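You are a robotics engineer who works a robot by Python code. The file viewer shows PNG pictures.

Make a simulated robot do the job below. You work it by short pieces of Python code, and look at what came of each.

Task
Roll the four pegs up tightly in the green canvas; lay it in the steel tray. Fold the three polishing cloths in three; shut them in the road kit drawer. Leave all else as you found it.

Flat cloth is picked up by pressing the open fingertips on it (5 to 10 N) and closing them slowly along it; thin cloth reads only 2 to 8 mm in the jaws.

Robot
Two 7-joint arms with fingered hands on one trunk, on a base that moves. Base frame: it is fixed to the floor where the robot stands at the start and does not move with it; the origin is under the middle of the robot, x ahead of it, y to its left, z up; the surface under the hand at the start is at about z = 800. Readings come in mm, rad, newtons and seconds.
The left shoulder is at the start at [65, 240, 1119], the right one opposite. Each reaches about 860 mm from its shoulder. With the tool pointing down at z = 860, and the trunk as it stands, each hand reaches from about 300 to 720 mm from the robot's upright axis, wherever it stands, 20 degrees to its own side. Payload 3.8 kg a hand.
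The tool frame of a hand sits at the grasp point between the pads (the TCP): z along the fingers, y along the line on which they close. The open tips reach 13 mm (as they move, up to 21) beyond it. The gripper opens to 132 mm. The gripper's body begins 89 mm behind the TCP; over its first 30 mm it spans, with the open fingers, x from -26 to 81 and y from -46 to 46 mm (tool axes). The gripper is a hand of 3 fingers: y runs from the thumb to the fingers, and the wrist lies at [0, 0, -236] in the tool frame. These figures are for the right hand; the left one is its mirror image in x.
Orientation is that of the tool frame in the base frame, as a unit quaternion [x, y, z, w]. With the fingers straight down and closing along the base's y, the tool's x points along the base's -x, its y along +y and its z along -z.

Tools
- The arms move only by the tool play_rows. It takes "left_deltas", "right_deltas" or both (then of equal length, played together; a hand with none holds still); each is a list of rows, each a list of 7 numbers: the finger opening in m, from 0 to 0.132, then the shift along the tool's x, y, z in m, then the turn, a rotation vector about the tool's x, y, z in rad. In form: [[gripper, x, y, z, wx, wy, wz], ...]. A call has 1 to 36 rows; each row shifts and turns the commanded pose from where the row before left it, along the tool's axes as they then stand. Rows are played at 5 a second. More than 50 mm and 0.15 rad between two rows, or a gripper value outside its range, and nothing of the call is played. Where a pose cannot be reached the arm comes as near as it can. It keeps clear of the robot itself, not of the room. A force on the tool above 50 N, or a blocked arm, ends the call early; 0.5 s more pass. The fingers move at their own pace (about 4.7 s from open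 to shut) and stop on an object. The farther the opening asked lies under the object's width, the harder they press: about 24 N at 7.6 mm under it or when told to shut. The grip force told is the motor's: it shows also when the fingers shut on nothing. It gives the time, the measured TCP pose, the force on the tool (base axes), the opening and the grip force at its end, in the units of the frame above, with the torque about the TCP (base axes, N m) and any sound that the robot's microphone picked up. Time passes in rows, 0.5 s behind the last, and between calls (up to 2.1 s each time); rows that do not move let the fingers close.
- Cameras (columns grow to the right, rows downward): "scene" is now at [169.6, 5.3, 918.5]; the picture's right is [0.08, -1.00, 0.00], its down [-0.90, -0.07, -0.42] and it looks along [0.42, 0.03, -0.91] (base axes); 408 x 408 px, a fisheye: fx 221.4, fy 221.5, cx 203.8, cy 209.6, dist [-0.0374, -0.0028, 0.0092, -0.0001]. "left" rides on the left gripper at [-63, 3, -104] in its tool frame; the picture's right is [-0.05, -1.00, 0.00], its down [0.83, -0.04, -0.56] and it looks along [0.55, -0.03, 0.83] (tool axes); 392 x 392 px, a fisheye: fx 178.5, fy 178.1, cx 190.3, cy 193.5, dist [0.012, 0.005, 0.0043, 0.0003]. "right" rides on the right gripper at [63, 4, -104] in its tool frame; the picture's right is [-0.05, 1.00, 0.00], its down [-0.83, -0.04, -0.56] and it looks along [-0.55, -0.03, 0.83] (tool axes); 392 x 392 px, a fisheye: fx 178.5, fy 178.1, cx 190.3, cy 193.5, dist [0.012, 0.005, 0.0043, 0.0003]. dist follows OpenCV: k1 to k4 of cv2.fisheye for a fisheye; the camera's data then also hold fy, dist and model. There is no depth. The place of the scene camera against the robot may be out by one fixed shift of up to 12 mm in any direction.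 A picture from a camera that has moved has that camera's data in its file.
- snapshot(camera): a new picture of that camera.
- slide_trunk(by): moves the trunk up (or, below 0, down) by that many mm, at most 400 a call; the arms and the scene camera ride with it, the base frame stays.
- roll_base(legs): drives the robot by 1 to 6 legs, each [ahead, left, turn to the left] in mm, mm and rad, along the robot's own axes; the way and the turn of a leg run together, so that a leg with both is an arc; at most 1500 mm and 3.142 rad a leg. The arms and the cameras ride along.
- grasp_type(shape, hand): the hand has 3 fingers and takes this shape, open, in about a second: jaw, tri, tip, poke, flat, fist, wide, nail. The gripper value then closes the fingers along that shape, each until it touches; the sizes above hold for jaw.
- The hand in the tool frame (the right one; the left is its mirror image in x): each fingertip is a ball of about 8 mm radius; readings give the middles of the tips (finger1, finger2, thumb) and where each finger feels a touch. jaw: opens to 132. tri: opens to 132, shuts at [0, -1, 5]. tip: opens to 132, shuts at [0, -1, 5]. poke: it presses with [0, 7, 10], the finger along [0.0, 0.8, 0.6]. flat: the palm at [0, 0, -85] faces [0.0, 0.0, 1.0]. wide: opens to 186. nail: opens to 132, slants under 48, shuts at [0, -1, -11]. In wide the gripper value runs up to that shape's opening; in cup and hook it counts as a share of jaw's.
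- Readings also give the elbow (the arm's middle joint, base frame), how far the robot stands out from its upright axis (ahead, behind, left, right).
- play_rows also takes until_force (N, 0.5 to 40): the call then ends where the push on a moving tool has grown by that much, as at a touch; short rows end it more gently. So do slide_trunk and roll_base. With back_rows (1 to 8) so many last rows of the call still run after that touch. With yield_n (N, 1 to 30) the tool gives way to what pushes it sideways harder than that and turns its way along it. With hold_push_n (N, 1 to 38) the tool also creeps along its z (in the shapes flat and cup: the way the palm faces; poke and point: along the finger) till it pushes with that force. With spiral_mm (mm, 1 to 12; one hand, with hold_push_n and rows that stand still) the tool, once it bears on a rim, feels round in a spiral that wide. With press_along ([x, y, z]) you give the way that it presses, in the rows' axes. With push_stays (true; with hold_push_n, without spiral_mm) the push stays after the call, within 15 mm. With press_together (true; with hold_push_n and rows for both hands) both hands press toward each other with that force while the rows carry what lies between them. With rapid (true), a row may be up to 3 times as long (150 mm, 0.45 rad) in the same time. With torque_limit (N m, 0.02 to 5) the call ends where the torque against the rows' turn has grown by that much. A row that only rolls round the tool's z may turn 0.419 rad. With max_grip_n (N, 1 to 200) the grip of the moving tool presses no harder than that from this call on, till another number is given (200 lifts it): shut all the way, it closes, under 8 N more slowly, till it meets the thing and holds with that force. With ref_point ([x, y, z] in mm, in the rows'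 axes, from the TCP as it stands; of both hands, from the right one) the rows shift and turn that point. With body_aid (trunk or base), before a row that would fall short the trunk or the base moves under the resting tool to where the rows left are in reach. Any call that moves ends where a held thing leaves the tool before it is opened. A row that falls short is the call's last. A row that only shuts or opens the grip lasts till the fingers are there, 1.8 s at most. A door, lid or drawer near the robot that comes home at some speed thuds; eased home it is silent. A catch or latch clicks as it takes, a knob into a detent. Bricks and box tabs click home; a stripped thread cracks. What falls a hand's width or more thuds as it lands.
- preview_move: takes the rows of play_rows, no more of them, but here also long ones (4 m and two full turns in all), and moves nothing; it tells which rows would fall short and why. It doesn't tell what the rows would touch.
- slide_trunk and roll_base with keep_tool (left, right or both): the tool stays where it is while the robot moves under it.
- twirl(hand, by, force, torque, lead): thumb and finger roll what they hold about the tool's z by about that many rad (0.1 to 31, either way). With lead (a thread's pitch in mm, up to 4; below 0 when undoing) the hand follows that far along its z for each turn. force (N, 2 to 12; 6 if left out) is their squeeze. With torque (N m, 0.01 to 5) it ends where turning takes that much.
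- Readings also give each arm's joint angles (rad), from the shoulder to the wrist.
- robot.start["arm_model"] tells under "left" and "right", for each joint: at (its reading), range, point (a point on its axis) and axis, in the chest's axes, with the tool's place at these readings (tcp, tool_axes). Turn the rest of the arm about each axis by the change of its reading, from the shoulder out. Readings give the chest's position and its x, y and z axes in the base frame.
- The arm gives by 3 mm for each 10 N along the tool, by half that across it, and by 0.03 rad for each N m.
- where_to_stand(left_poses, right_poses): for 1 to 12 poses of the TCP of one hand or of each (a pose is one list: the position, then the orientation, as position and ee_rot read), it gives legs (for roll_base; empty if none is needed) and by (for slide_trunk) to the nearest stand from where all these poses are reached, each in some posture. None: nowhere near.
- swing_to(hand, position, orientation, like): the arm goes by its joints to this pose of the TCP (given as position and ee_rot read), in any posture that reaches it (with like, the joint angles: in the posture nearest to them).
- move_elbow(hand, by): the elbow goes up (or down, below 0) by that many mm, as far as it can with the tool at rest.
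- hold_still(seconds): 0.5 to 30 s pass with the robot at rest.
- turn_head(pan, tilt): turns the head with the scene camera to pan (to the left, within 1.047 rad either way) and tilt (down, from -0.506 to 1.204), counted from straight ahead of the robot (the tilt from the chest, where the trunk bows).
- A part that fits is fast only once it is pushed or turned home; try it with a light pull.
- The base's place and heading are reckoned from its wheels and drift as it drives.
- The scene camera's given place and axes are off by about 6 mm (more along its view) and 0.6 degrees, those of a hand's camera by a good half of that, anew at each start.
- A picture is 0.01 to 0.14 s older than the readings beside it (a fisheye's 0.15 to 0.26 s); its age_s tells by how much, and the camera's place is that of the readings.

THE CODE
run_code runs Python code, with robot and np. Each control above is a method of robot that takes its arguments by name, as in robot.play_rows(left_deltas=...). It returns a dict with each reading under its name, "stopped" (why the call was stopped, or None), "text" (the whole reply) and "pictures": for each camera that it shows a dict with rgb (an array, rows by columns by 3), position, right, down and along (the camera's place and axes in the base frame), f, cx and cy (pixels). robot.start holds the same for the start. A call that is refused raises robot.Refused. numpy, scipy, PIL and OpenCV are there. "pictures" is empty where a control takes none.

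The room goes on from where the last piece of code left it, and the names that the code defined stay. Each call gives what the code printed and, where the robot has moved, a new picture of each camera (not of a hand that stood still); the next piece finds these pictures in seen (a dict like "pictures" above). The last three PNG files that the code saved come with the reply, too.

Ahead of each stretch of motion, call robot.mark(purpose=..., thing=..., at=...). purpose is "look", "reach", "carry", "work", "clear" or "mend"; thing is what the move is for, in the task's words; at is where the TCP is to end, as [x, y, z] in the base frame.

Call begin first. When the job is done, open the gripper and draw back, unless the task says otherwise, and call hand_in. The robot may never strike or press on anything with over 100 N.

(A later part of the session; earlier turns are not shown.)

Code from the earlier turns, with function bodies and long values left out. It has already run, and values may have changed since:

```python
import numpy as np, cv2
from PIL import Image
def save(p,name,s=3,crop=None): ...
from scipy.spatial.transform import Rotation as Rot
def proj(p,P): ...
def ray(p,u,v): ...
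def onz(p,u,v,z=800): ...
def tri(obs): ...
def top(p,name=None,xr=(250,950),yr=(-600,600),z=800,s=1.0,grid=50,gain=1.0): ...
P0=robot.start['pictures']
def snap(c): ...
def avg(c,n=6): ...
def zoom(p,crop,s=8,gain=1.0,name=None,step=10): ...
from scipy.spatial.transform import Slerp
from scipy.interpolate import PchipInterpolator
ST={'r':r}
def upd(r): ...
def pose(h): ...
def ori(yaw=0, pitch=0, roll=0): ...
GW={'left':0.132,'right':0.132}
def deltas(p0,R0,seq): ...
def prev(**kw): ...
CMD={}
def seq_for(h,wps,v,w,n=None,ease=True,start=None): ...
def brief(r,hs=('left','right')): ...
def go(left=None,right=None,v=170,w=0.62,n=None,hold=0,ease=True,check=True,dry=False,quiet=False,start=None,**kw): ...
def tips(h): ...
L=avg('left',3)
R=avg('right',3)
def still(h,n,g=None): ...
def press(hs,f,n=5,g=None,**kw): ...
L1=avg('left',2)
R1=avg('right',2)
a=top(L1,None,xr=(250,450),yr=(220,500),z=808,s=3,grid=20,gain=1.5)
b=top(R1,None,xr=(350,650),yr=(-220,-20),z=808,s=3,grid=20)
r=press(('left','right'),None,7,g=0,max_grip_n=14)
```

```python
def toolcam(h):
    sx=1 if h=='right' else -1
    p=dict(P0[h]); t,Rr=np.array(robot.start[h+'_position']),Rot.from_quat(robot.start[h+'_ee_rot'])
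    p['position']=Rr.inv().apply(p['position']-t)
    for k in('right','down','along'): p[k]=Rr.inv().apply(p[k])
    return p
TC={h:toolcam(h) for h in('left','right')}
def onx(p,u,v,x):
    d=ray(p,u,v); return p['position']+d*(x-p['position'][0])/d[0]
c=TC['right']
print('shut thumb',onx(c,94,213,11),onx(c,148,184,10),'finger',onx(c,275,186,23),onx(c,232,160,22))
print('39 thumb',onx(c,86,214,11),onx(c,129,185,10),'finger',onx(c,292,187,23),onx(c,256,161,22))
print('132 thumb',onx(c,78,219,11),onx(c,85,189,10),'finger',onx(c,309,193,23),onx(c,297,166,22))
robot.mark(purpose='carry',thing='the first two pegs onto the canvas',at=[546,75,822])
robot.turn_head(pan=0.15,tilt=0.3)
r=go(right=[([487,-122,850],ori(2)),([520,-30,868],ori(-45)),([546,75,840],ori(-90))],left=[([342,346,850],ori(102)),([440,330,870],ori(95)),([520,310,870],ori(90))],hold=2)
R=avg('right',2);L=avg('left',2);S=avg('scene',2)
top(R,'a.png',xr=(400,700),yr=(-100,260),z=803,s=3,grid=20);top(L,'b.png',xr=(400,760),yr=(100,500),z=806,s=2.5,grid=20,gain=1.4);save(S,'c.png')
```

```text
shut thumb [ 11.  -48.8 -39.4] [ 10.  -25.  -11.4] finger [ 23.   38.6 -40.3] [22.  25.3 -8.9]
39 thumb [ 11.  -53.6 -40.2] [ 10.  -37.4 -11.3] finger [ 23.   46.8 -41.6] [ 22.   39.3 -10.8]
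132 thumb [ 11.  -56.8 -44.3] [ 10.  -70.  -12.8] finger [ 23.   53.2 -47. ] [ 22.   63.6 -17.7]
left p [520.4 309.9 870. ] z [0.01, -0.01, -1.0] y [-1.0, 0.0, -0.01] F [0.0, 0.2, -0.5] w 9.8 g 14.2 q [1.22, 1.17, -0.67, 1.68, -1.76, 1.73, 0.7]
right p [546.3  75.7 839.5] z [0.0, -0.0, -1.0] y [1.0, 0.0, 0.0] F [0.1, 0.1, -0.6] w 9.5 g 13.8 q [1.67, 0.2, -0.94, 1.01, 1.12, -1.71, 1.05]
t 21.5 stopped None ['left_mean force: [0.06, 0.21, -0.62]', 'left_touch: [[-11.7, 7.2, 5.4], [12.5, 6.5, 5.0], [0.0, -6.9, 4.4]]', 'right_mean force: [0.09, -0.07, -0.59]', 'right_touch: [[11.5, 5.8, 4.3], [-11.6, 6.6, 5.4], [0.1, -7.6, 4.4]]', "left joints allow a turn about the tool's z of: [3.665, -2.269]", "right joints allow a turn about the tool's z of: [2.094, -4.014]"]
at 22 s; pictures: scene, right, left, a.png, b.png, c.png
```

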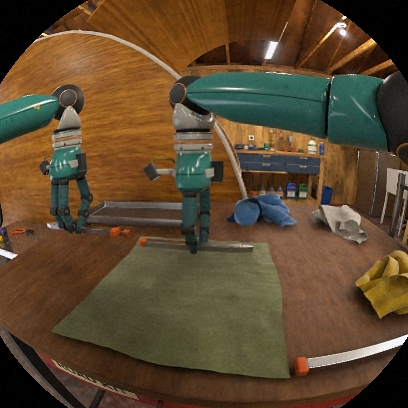

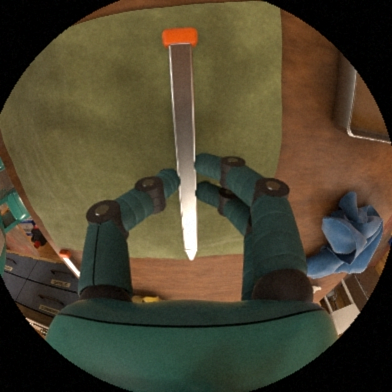

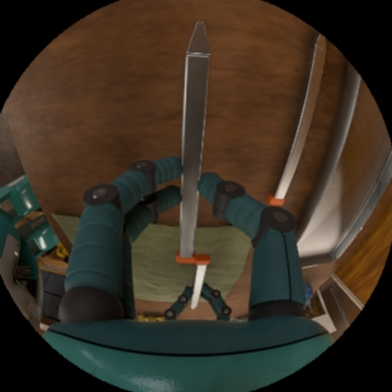

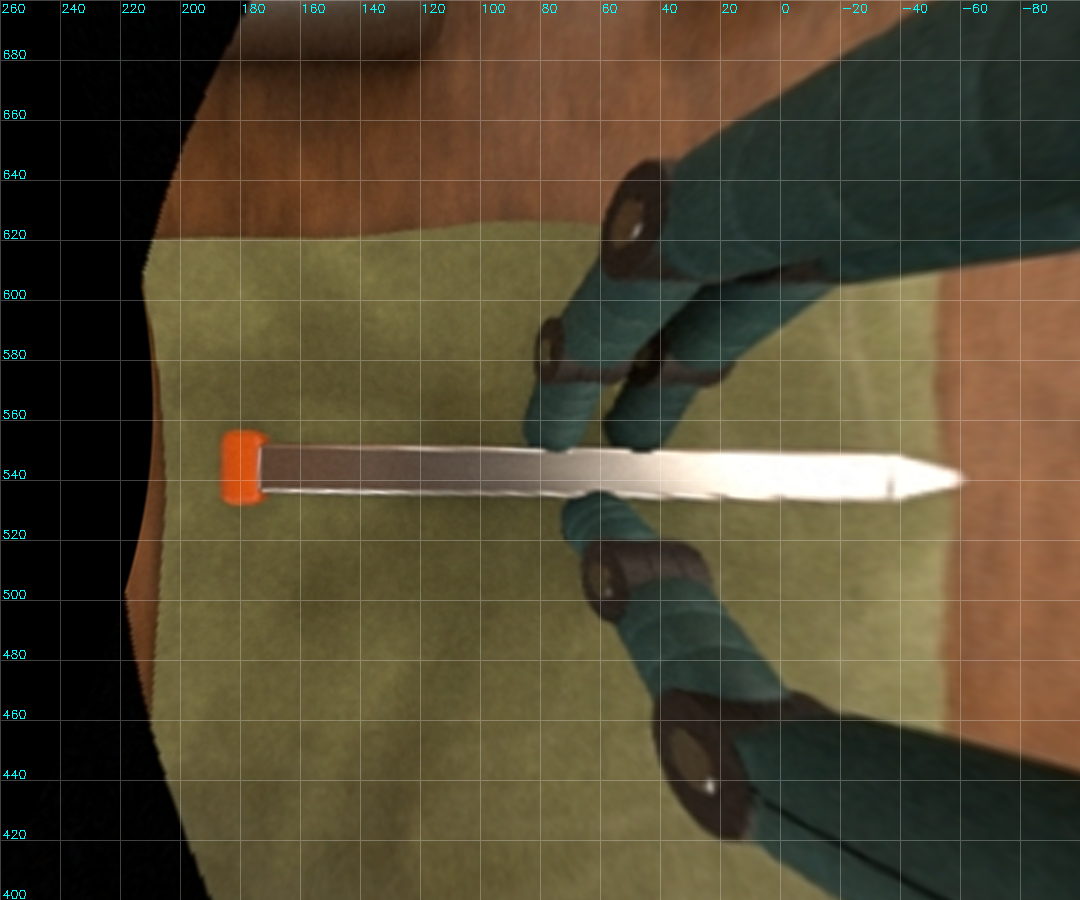

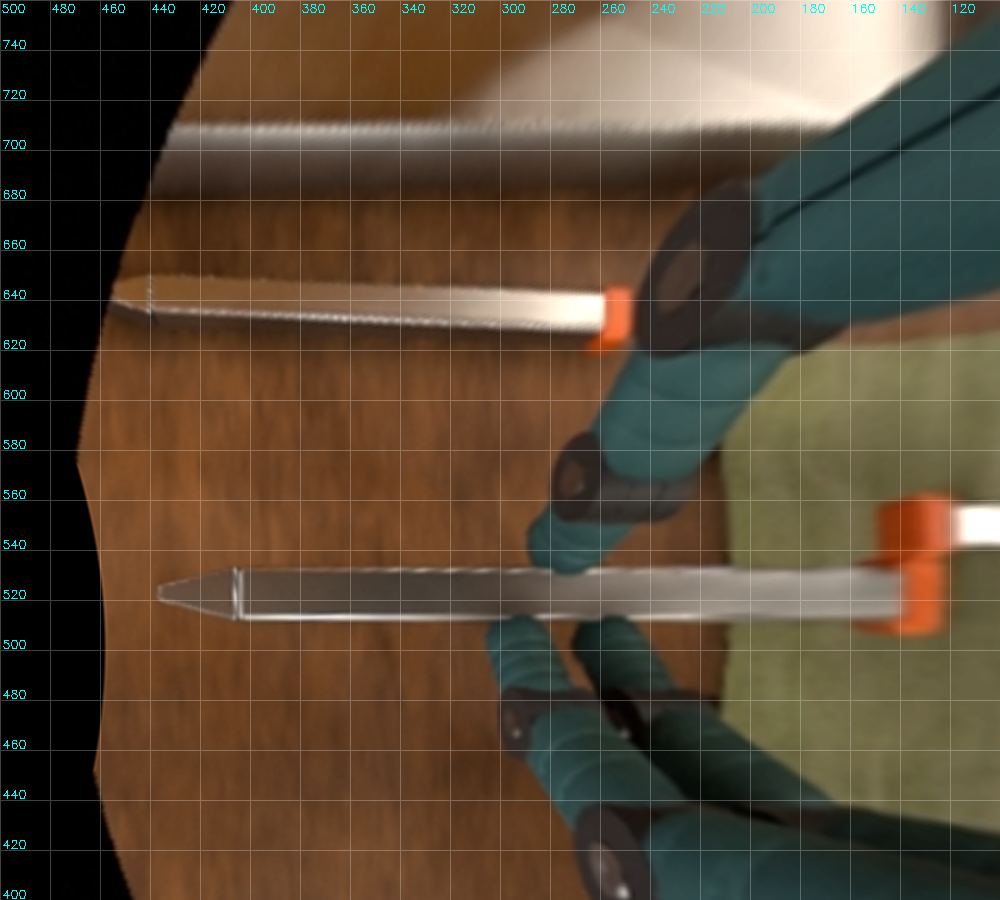

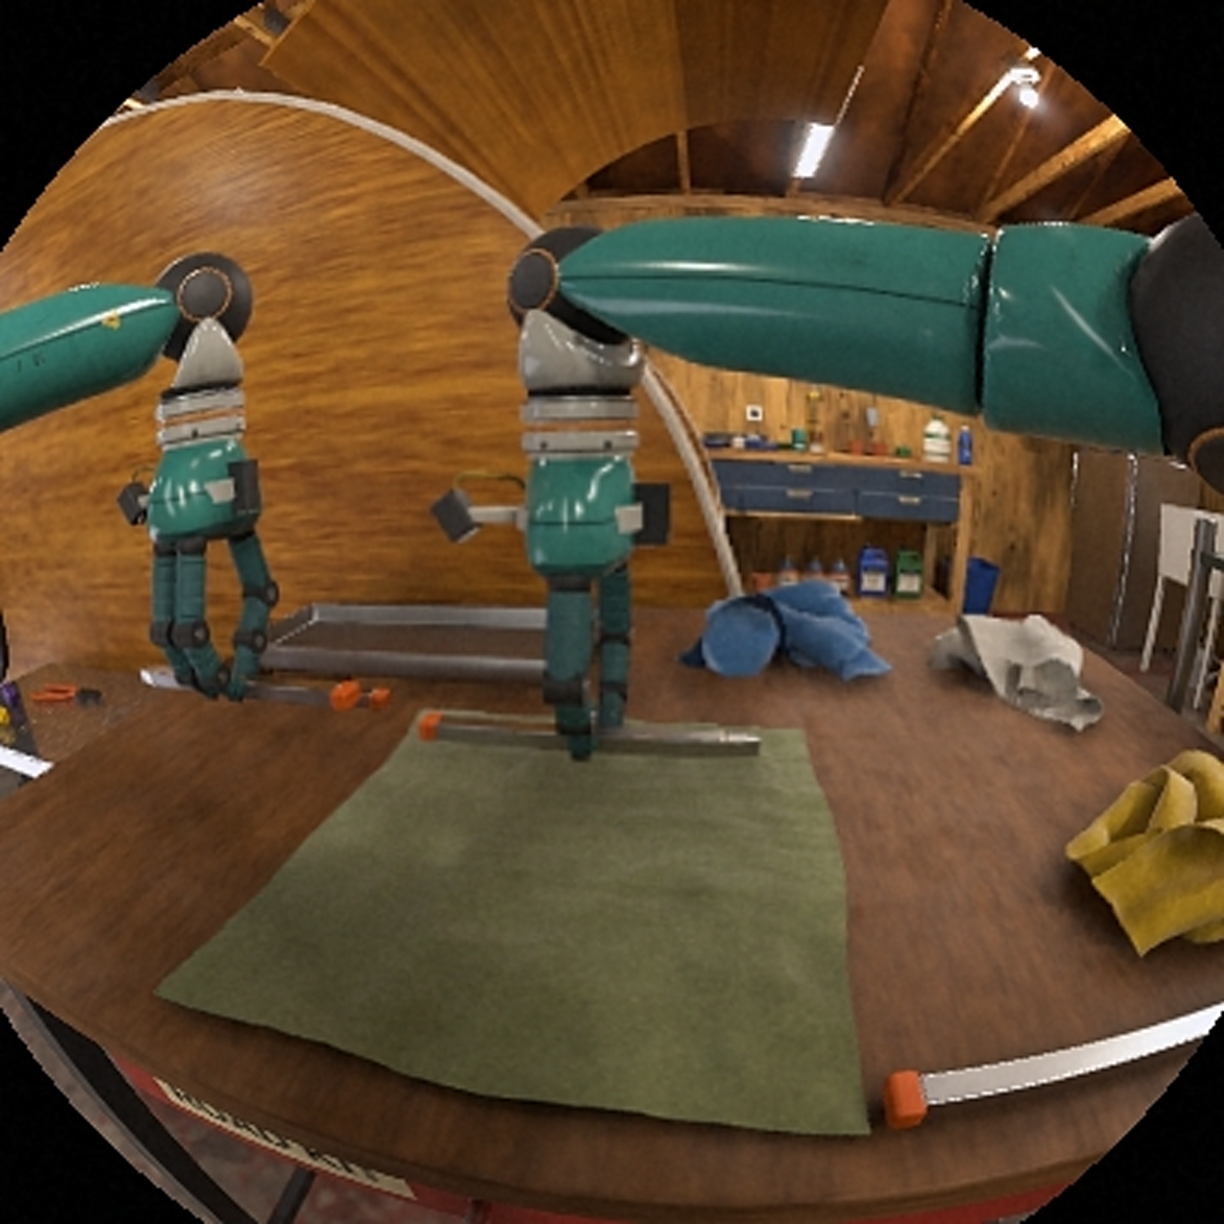

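```python
r=go(right=[([546,74,820],ori(-90))],v=80,quiet=True)
r=go(right=[([546,74,812],ori(-90))],v=15,ease=False,until_force=1.5)
robot.mark(purpose='clear',thing='the first peg',at=[546,74,850])
r=press(('right',),None,2,g=26)
robot.mark(purpose='reach',thing='the third peg, while the left hand brings the second',at=[336,-160,850])
r=go(right=[([546,72,845],ori(-90),30),([480,-60,875],ori(-20),36),([370,-150,872],ori(70),36),([336,-162,845],ori(91.5),36)],
     left=[([520,310,870],ori(90),None),([522,290,868],ori(90),None,15),([528,160,858],ori(90)),([531,79,845],ori(90))],hold=1,w=0.7)
R=avg('right',2);L=avg('left',2);S=avg('scene',2)
top(R,'a.png',xr=(270,420),yr=(-300,-20),z=809,s=3,grid=20);top(L,'b.png',xr=(440,660),yr=(-80,240),z=818,s=3,grid=20,gain=1.4);zoom(S,(110,200,290,290),6,1.2,'c.png')
```

```text
right p [546.2  74.3 815.8] z [0.0, 0.0, -1.0] y [1.0, -0.0, -0.0] F [0.0, -0.2, 0.6] w 9.8 g 13.7 q [1.64, 0.19, -0.95, 1.0, 1.1, -1.67, 1.04]
t 23.9 stopped stopped in row 3 (right hand): the force on the tool changed by as much as was asked; the commanded pose now lies on the row's line, as far along as the tool got ['left_touch: [[-11.8, 7.2, 4.9], [11.8, 7.0, 5.2], [-0.4, -7.6, 4.3]]', 'right_touch: [[12.4, 5.7, 5.3], [-11.3, 5.7, 4.7], [0.2, -7.8, 3.4]]', "right joints allow a turn about the tool's z of: [2.094, -4.014]", "stopped in row 3 (right hand): the force on the tool changed by as much as was asked; the commanded pose now lies on the row's line, as far along as the tool got"]
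right p [546.3  74.3 815.7] z [0.0, 0.0, -1.0] y [1.0, -0.0, -0.0] F [0.1, -0.2, -0.1] w 27.4 g 0.1 q [1.64, 0.19, -0.95, 1.0, 1.1, -1.67, 1.04]
t 25.4 stopped None ['left_mean force: [0.07, 0.2, -0.58]', 'left_touch: [[-12.3, 6.7, 4.8], [12.2, 7.6, 5.6], [0.3, -5.9, 3.3]]', 'right_mean force: [0.12, -0.16, 0.12]', "right joints allow a turn about the tool's z of: [2.094, -4.014]"]
left p [530.5  78.8 845.2] z [0.0, -0.0, -1.0] y [-1.0, 0.0, 0.0] F [0.1, 0.3, -0.6] w 8.7 g 14.2 q [1.5, 0.66, -0.93, 1.52, -1.88, 1.74, 1.08]
right p [ 335.6 -162.   846.3] z [-0.01, 0.0, -1.0] y [-1.0, -0.03, 0.01] F [0.2, -0.1, 0.1] w 36.7 g 0.0 q [1.37, 1.13, -1.05, 2.4, 1.41, -1.61, -1.63]
t 31.1 stopped None ['left_touch: [[-12.7, 6.1, 5.2], [12.2, 6.1, 5.1], [0.1, -8.3, 3.9]]', "left joints allow a turn about the tool's z of: [4.014, -1.92]", "right joints allow a turn about the tool's z of: [4.712, -1.396]"]
at 31 s; pictures: scene, right, left, a.png, b.png, c.png
```

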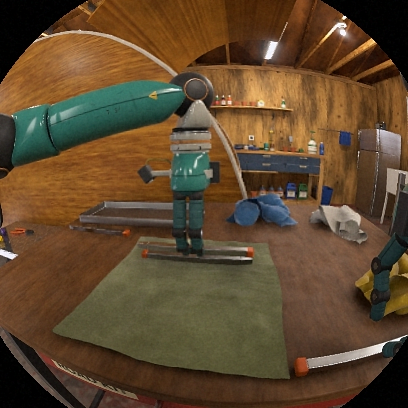

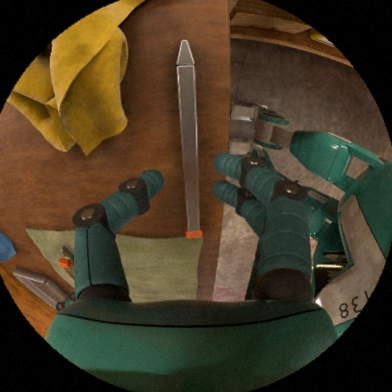

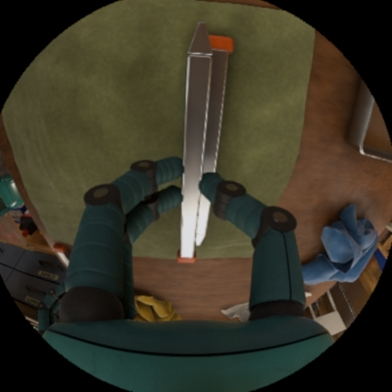

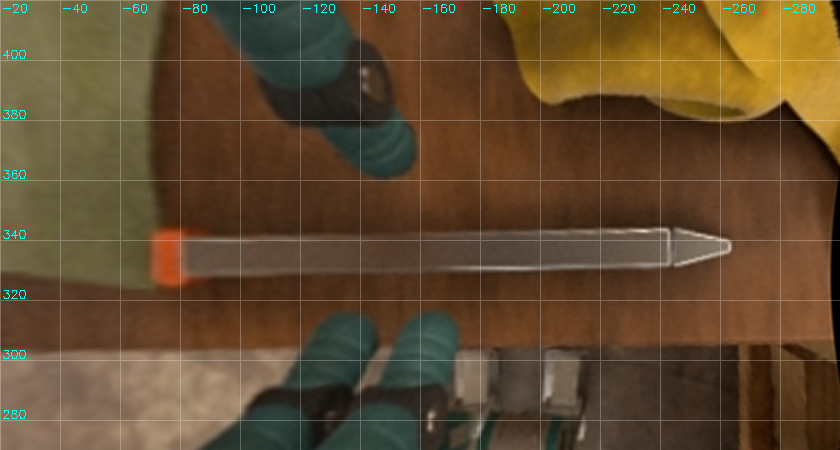

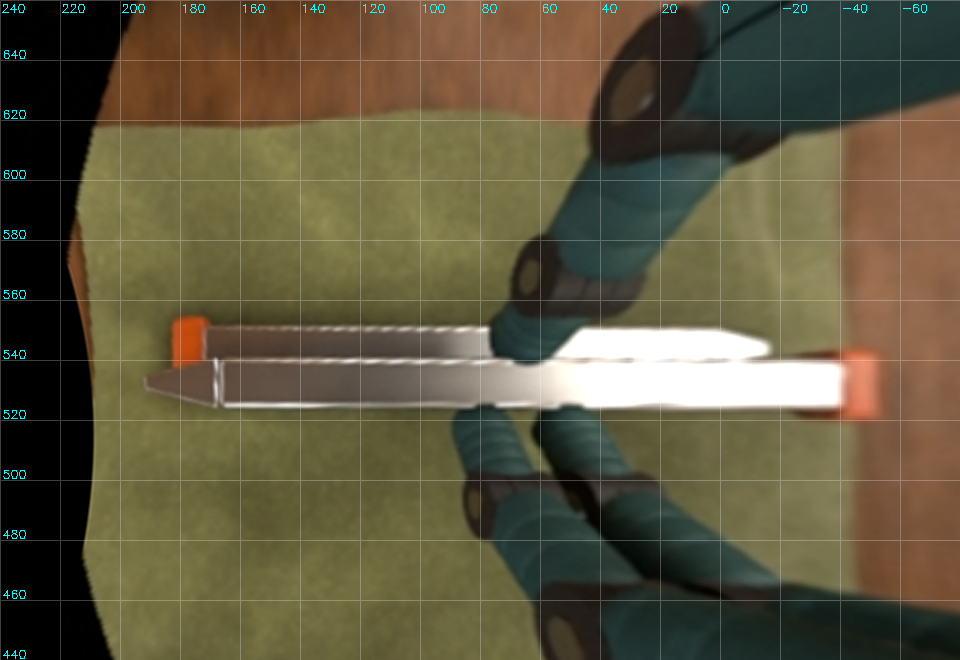

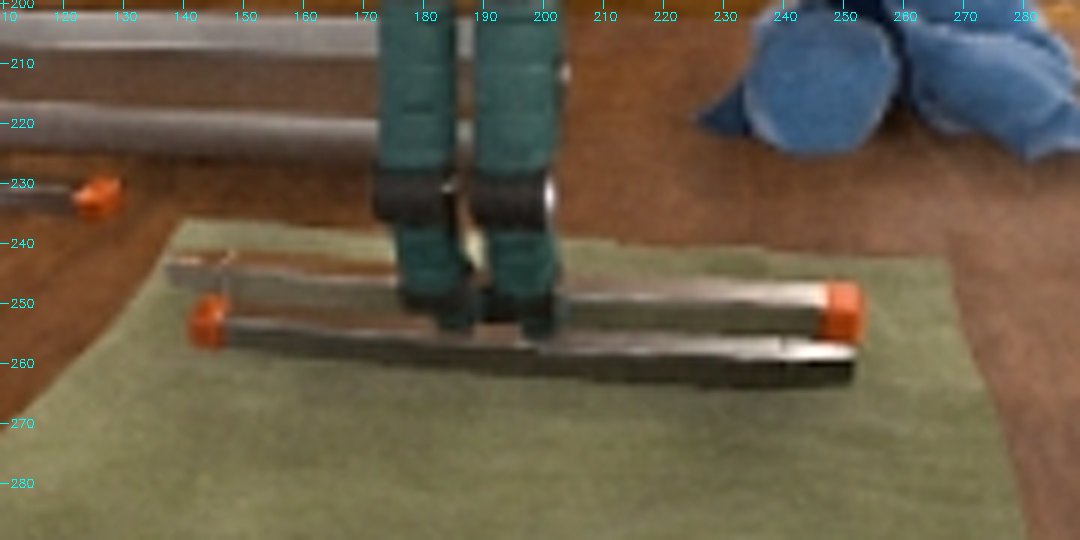

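```python
robot.mark(purpose='carry',thing='the second peg beside the first',at=[530,66,831])
r=go(left=[([530,66,834],ori(90))],right=[([335.5,-162,816],ori(91.0),36)],v=70,quiet=True)
r=go(left=[([530,66,826],ori(90))],v=12,ease=False,until_force=1.0)
GW['left']=0.024;GW['right']=0
r=press(('left','right'),None,4,max_grip_n=14)
L=avg('left',2);S=avg('scene',2)
top(L,'b.png',xr=(440,660),yr=(-80,240),z=818,s=3,grid=20,gain=1.4);zoom(S,(110,200,290,290),6,1.2,'c.png')
```

```text
left p [530.1  66.3 833.1] z [0.0, 0.0, -1.0] y [-1.0, 0.0, 0.0] F [0.1, 0.5, 0.3] w 9.0 g 13.9 q [1.5, 0.62, -0.96, 1.49, -1.9, 1.73, 1.09]
t 33.5 stopped stopped in row 3 (left hand): the force on the tool changed by as much as was asked; the commanded pose now lies on the row's line, as far along as the tool got ['left_touch: [[-11.4, 7.3, 5.7], [12.0, 7.3, 4.9], [-0.7, -7.3, 4.5]]', "left joints allow a turn about the tool's z of: [4.014, -2.094]", "stopped in row 3 (left hand): the force on the tool changed by as much as was asked; the commanded pose now lies on the row's line, as far along as the tool got"]
left p [530.1  66.1 833.1] z [-0.0, 0.0, -1.0] y [-1.0, -0.0, 0.0] F [0.1, 0.5, 0.0] w 23.2 g 0.1 q [1.5, 0.62, -0.96, 1.49, -1.9, 1.73, 1.09]
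right p [ 336.1 -162.   815.8] z [0.0, -0.01, -1.0] y [-1.0, -0.02, -0.0] F [0.0, 0.1, 0.1] w 11.5 g 13.4 q [1.32, 1.11, -1.1, 2.38, 1.3, -1.59, -1.62]
t 35.8 stopped None ['left_mean force: [0.09, 0.38, 0.18]', 'right_mean force: [0.05, -0.03, 0.09]', 'right_touch: [[11.8, 7.5, 5.0], [-12.0, 8.0, 5.1], [0.2, -6.2, 3.5]]', "left joints allow a turn about the tool's z of: [4.014, -2.094]", "right joints allow a turn about the tool's z of: [4.712, -1.396]"]
at 36 s; pictures: scene, right, left, b.png, c.png
```

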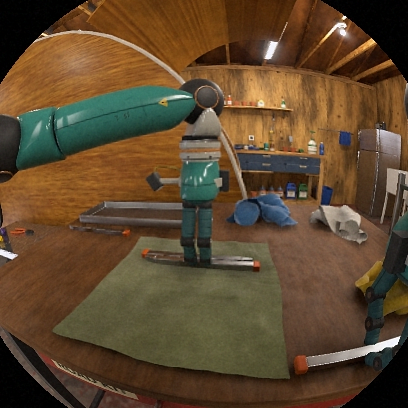

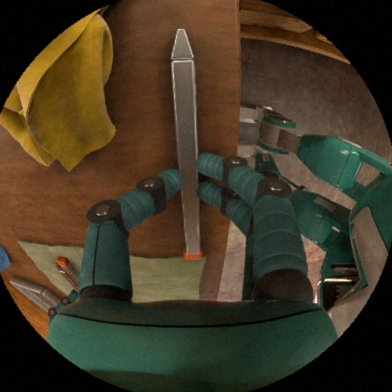

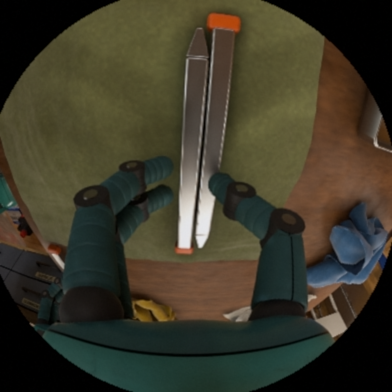

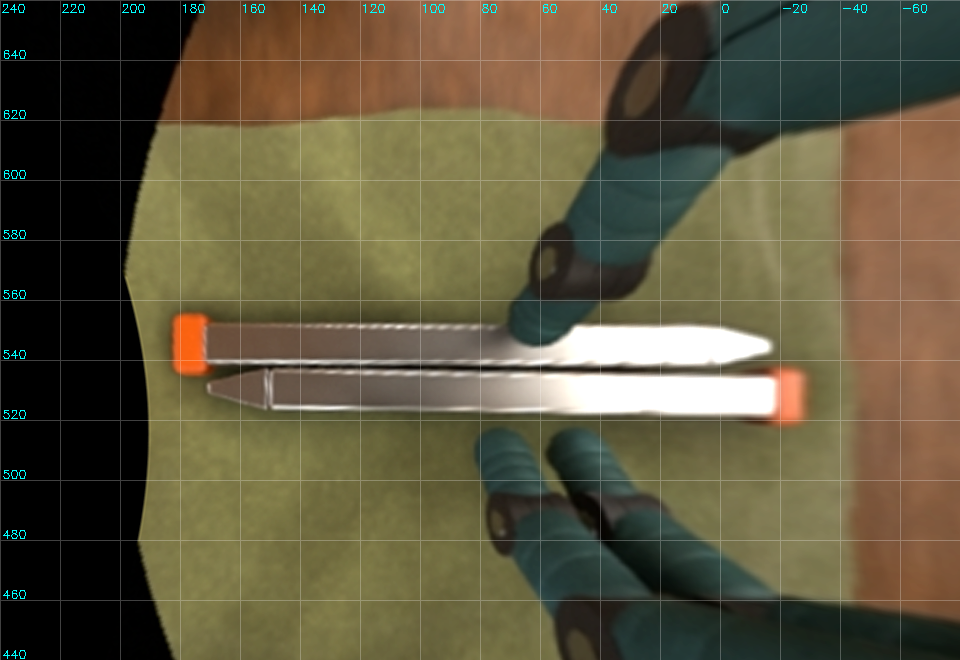

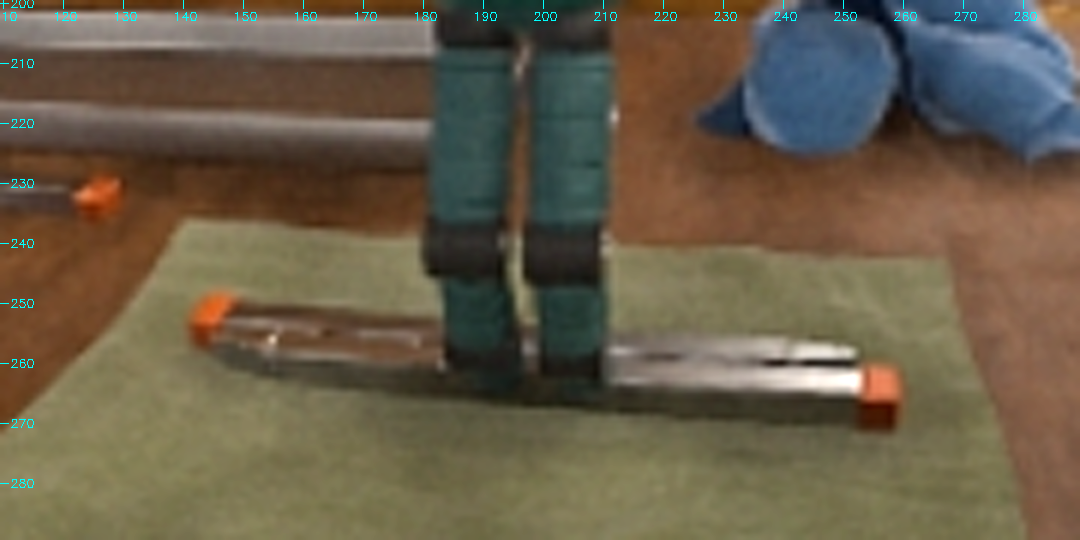

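```python
robot.mark(purpose='carry',thing='the third peg onto the first; left hand to the fourth peg',at=[545,85,850])
r=go(left=[([530,68,860],ori(90),34),([580,220,872],ori(89),36),([632,352,846],ori(88),36),([632,352,845],ori(88),36,1.2)],
     right=[([336,-162,848],ori(91),None,60),([400,-110,872],ori(90.5),None,100),([520,40,872],ori(90)),([545,85,852],ori(90))],hold=1)
R=avg('right',2);L=avg('left',2);S=avg('scene',2)
top(R,'a.png',xr=(440,660),yr=(-80,240),z=815,s=3,grid=20);top(L,'b.png',xr=(560,720),yr=(220,500),z=816,s=3,grid=20,gain=1.4);zoom(S,(110,200,290,290),6,1.2,'c.png')
```

```text
left p [632.6 351.6 844. ] z [0.0, -0.0, -1.0] y [-1.0, 0.04, -0.0] F [0.1, -0.1, 0.0] w 34.7 g 0.1 q [1.48, 0.96, -0.88, 0.97, -1.81, 1.61, 0.25]
right p [545.2  84.3 853. ] z [0.0, -0.0, -1.0] y [-1.0, -0.0, -0.0] F [0.0, 0.1, -0.8] w 11.2 g 13.9 q [1.8, 0.24, -1.14, 0.99, 1.35, -1.61, -2.05]
t 39.6 stopped None ['right_touch: [[11.9, 7.5, 5.1], [-11.8, 7.4, 5.3], [0.0, -6.0, 4.3]]', "left joints allow a turn about the tool's z of: [3.142, -2.793]", "right joints allow a turn about the tool's z of: [5.585, -0.873]"]
at 40 s; pictures: scene, right, left, a.png, b.png, c.png
```

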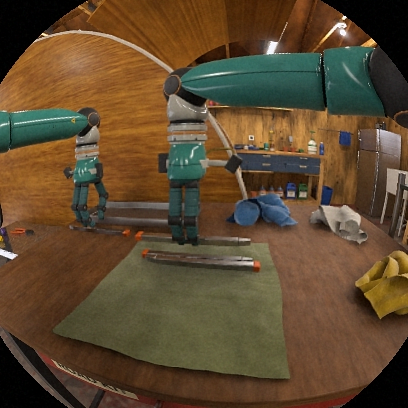

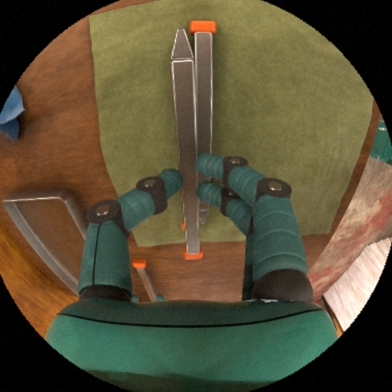

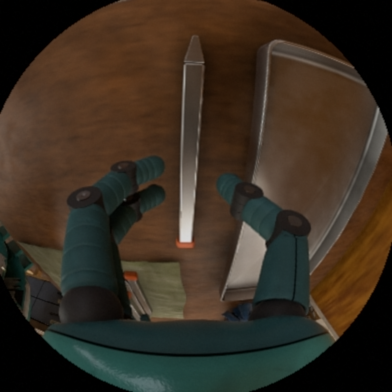

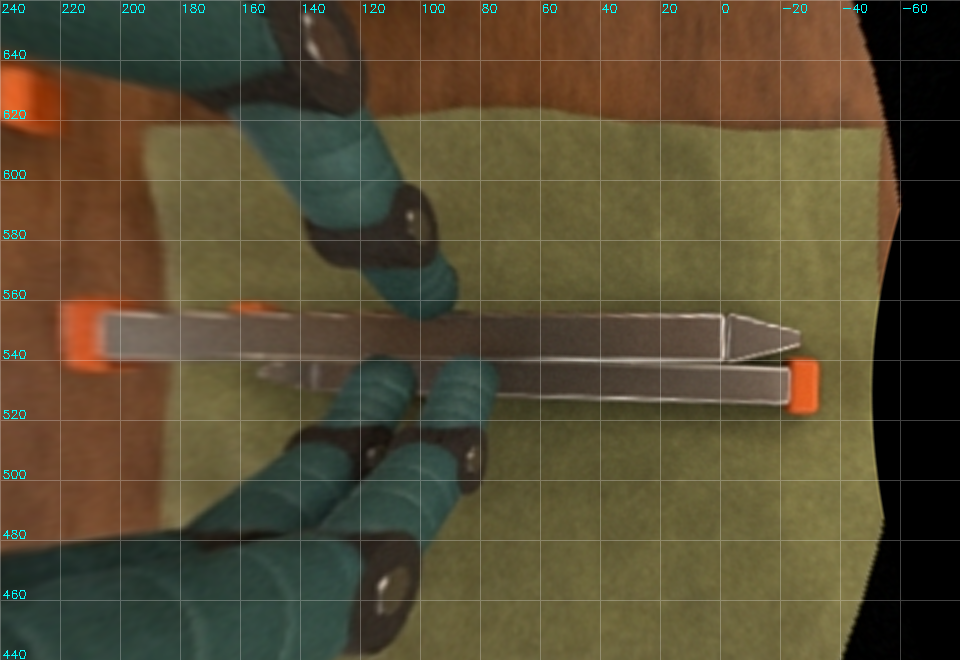

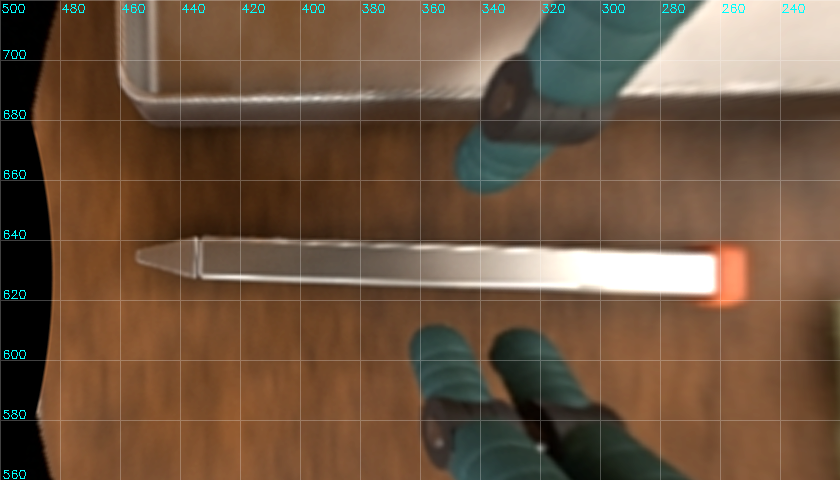

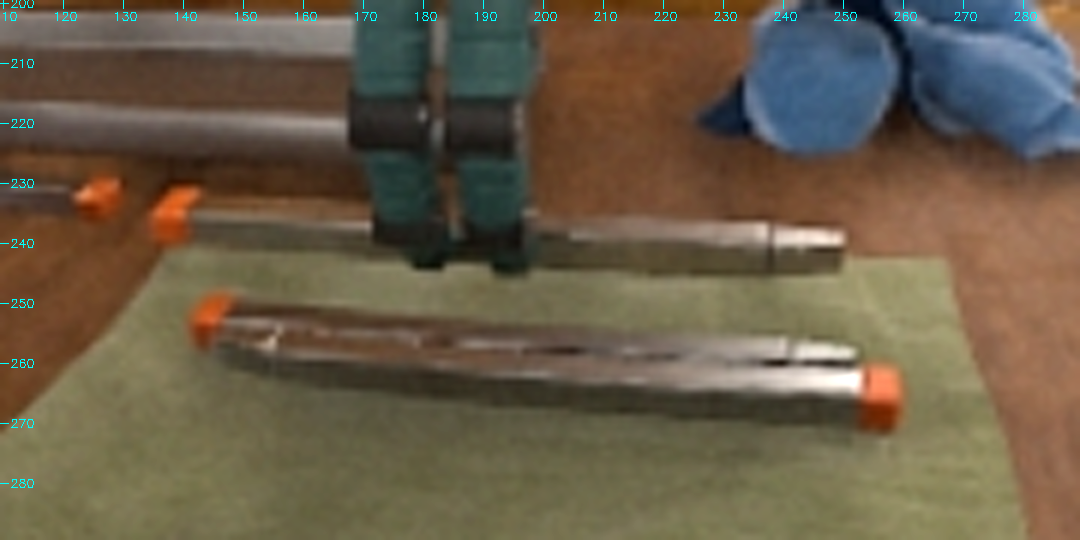

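```python
robot.mark(purpose='carry',thing='the third peg onto the first',at=[547.5,80,829])
r=go(left=[([631.5,352,822],ori(88.4),34)],right=[([547.4,80.5,835],ori(88.7))],v=70,quiet=True)
r=go(right=[([547.4,80.5,824],ori(88.7))],v=12,ease=False,until_force=1.0)
robot.mark(purpose='reach',thing='the fourth peg',at=[631.5,352,818])
r=go(left=[([631.5,352,810],ori(88.4))],v=14,ease=False,until_force=1.2)
GW['left']=0.0;GW['right']=0.026
r=press(('left','right'),None,4,max_grip_n=14)
R=avg('right',2);S=avg('scene',2)
top(R,'a.png',xr=(440,660),yr=(-80,240),z=826,s=3,grid=20);zoom(S,(110,200,290,290),6,1.2,'c.png')
```

```text
right p [547.   80.8 828.6] z [-0.01, 0.01, -1.0] y [-1.0, 0.02, 0.01] F [-0.1, -0.2, -0.1] w 11.5 g 14.0 q [1.76, 0.23, -1.15, 0.97, 1.33, -1.58, -2.05]
t 42.4 stopped stopped in row 5 (right hand): the force on the tool changed by as much as was asked; the commanded pose now lies on the row's line, as far along as the tool got ['right_touch: [[12.2, 7.7, 5.0], [-11.3, 6.7, 5.3], [0.3, -7.2, 4.5]]', "right joints allow a turn about the tool's z of: [5.236, -0.873]", "stopped in row 5 (right hand): the force on the tool changed by as much as was asked; the commanded pose now lies on the row's line, as far along as the tool got"]
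left p [631.2 352.5 821.7] z [-0.0, -0.01, -1.0] y [-1.0, 0.03, 0.0] F [0.2, 0.3, 0.5] w 33.0 g 0.0 q [1.45, 0.94, -0.89, 0.94, -1.82, 1.57, 0.25]
t 43.3 stopped stopped in row 2 (left hand): the force on the tool changed by as much as was asked; the commanded pose now lies on the row's line, as far along as the tool got ['left_touch: [-, -, [-4.2, -28.2, 14.9]]', 'right_touch: [[11.7, 6.9, 5.1], [-12.0, 6.9, 5.0], [-0.5, -6.9, 3.9]]', "left joints allow a turn about the tool's z of: [3.142, -2.793]", "stopped in row 2 (left hand): the force on the tool changed by as much as was asked; the commanded pose now lies on the row's line, as far along as the tool got"]
left p [631.2 352.6 821.4] z [-0.01, -0.01, -1.0] y [-1.0, 0.03, 0.01] F [0.3, 0.2, 0.2] w 10.1 g 13.9 q [1.45, 0.94, -0.89, 0.94, -1.82, 1.58, 0.25]
right p [547.2  80.8 829. ] z [-0.01, 0.0, -1.0] y [-1.0, 0.02, 0.01] F [-0.1, 0.0, -0.2] w 26.0 g 0.1 q [1.76, 0.23, -1.15, 0.97, 1.33, -1.58, -2.05]
t 45.3 stopped None ['left_mean force: [0.37, 0.29, 0.7]', 'left_touch: [[-11.4, 8.0, 5.2], [12.3, 8.5, 5.2], [-0.2, -6.1, 4.3]]', 'right_mean force: [0.01, -0.11, -0.12]', "left joints allow a turn about the tool's z of: [3.142, -2.793]", "right joints allow a turn about the tool's z of: [5.236, -0.873]"]
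at 45 s; pictures: scene, right, left, a.png, c.png
```

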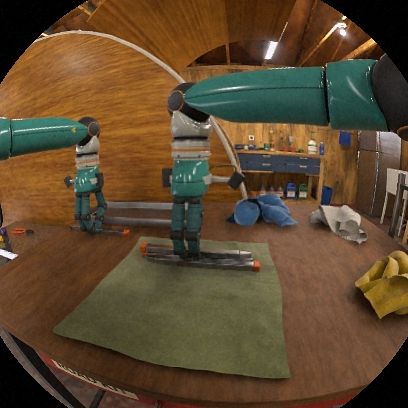

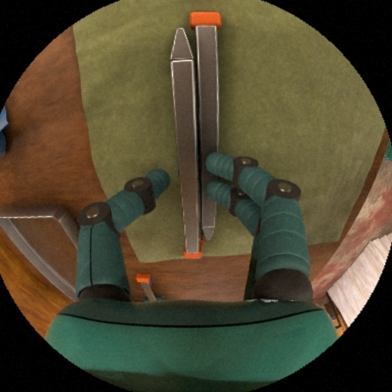

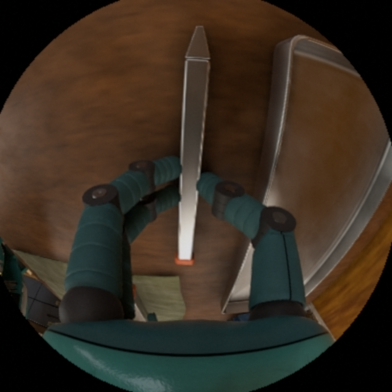

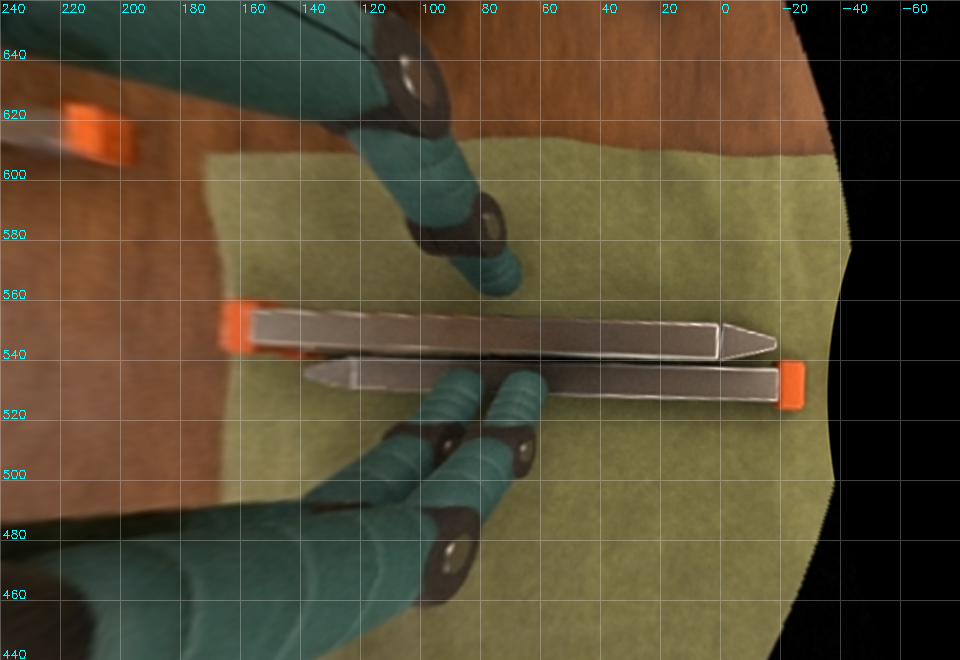

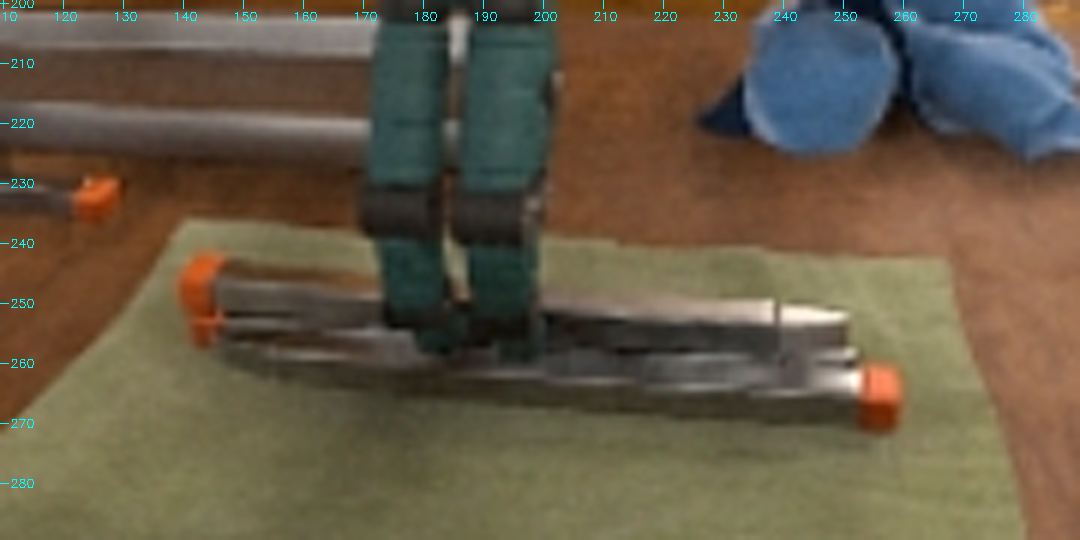

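```python
robot.mark(purpose='carry',thing='the fourth peg onto the second',at=[530,70,856])
r=go(right=[([547,79,862],ori(89),34),([575,-20,875],ori(90),46),([600,-115,868],ori(90),46)],
     left=[([631,352,850],ori(88.4),None,70),([600,290,876],ori(89),None,120),([540,130,874],ori(90)),([530,71,858],ori(90))],hold=1)
L=avg('left',3);S=avg('scene',2)
top(L,'b.png',xr=(480,600),yr=(-60,220),z=831,s=4,grid=20,gain=1.4);top(L,'a.png',xr=(480,600),yr=(-60,220),z=858,s=4,grid=20,gain=1.4);zoom(S,(110,200,290,290),6,1.2,'c.png')
print(L['position'])
```

```text
left p [529.8  70.6 857.2] z [-0.0, 0.0, -1.0] y [-1.0, -0.0, 0.0] F [0.1, 0.4, -0.7] w 10.1 g 13.4 q [1.55, 0.66, -0.96, 1.52, -1.84, 1.75, 1.11]
right p [ 599.7 -115.1  867.6] z [-0.0, -0.0, -1.0] y [-1.0, -0.0, 0.0] F [-0.2, -0.1, -0.1] w 45.9 g 0.1 q [1.67, 0.69, -1.07, 1.21, 1.39, -1.65, -2.3]
t 48.5 stopped None ['left_touch: [[-11.0, 8.2, 5.6], [11.4, 7.7, 5.3], [0.1, -6.3, 4.3]]', "left joints allow a turn about the tool's z of: [4.014, -1.92]", "right joints allow a turn about the tool's z of: [5.411, -0.698]"]
[526.7 134.1 961.4]
at 49 s; pictures: scene, right, left, b.png, a.png, c.png
```

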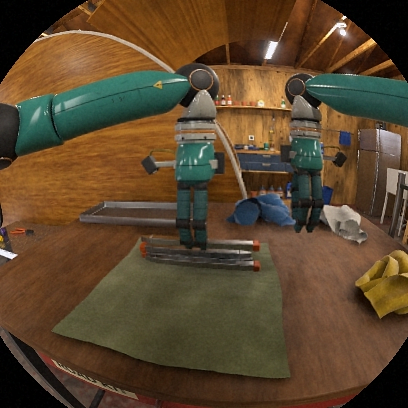

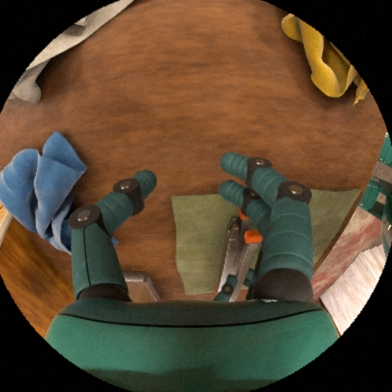

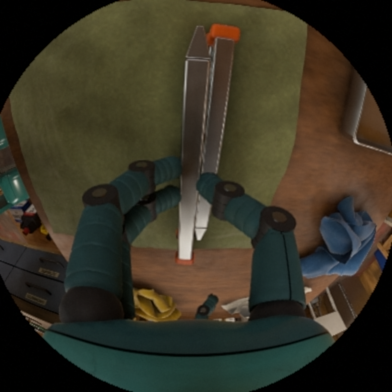

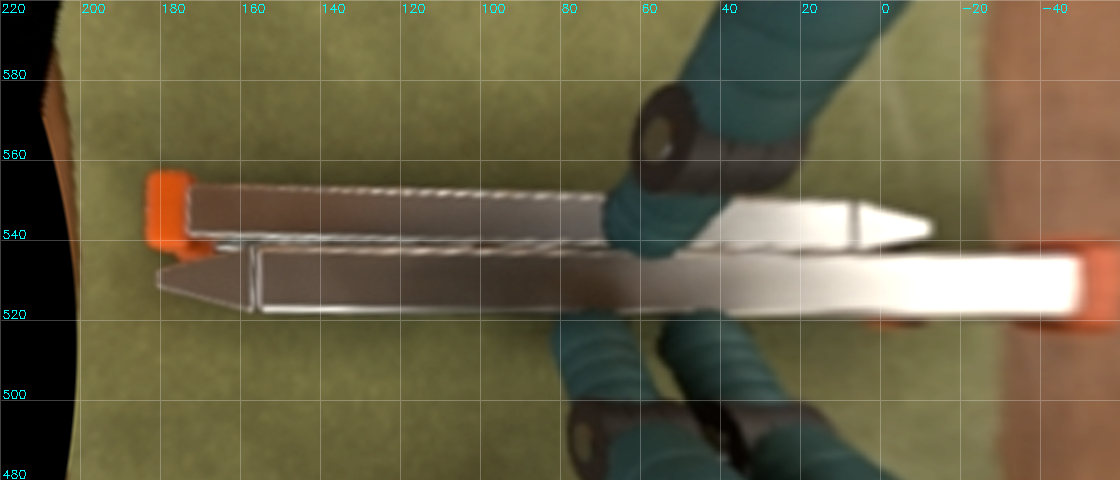

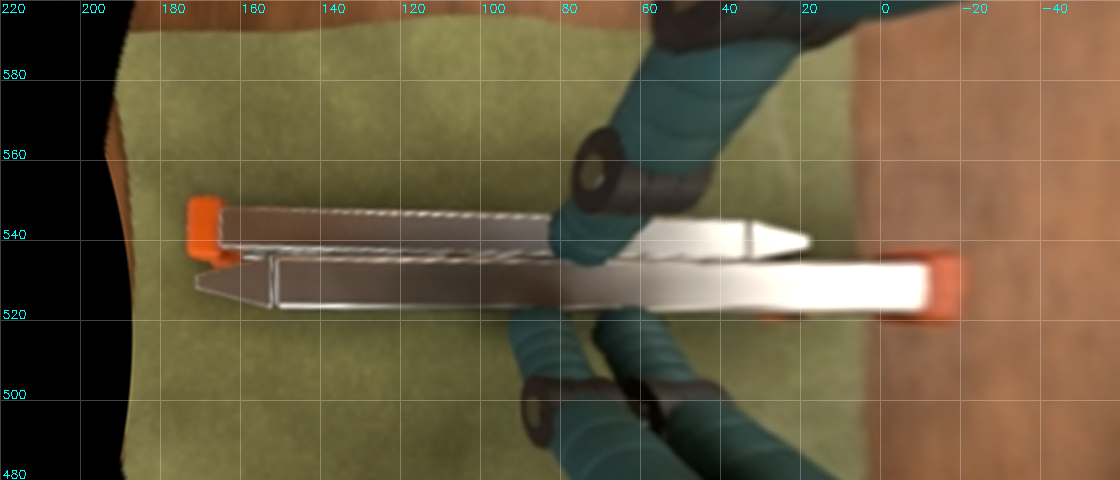

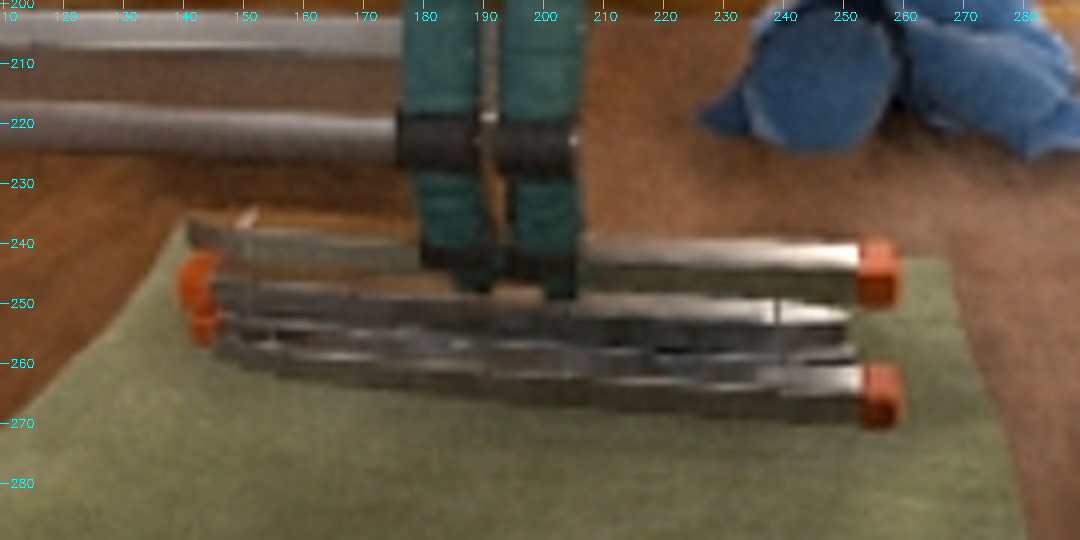

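```python
r=go(left=[([531,69,849],ori(89.6))],v=60,quiet=True)
r=go(left=[([531,69,838],ori(89.6))],v=12,ease=False,until_force=0.8)
GW['left']=0.022
r=press(('left',),None,3)
L=avg('left',3);S=avg('scene',2)
top(L,'b.png',xr=(480,640),yr=(-60,220),z=831,s=4,grid=20,gain=1.4);zoom(S,(110,200,290,290),6,1.2,'c.png')
```

```text
left p [531.7  69.7 844.3] z [0.0, 0.0, -1.0] y [-1.0, 0.01, -0.0] F [0.0, 0.6, 0.1] w 10.4 g 13.7 q [1.53, 0.65, -0.98, 1.51, -1.86, 1.72, 1.09]
t 51.0 stopped stopped in row 5 (left hand): the force on the tool changed by as much as was asked; the commanded pose now lies on the row's line, as far along as the tool got ['left_touch: [[-11.1, 7.9, 4.7], [12.4, 7.3, 4.8], [-0.1, -7.3, 5.2]]', "left joints allow a turn about the tool's z of: [4.014, -1.92]", "stopped in row 5 (left hand): the force on the tool changed by as much as was asked; the commanded pose now lies on the row's line, as far along as the tool got"]
left p [531.9  69.7 844.2] z [0.0, -0.0, -1.0] y [-1.0, 0.01, -0.0] F [0.2, 0.5, -0.1] w 20.4 g 0.0 q [1.53, 0.65, -0.98, 1.51, -1.86, 1.72, 1.09]
t 52.7 stopped None ['left_mean force: [0.09, 0.44, 0.06]', 'right_mean force: [-0.1, -0.09, 0.0]', "left joints allow a turn about the tool's z of: [4.014, -1.92]"]
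at 53 s; pictures: scene, left, b.png, c.png
```

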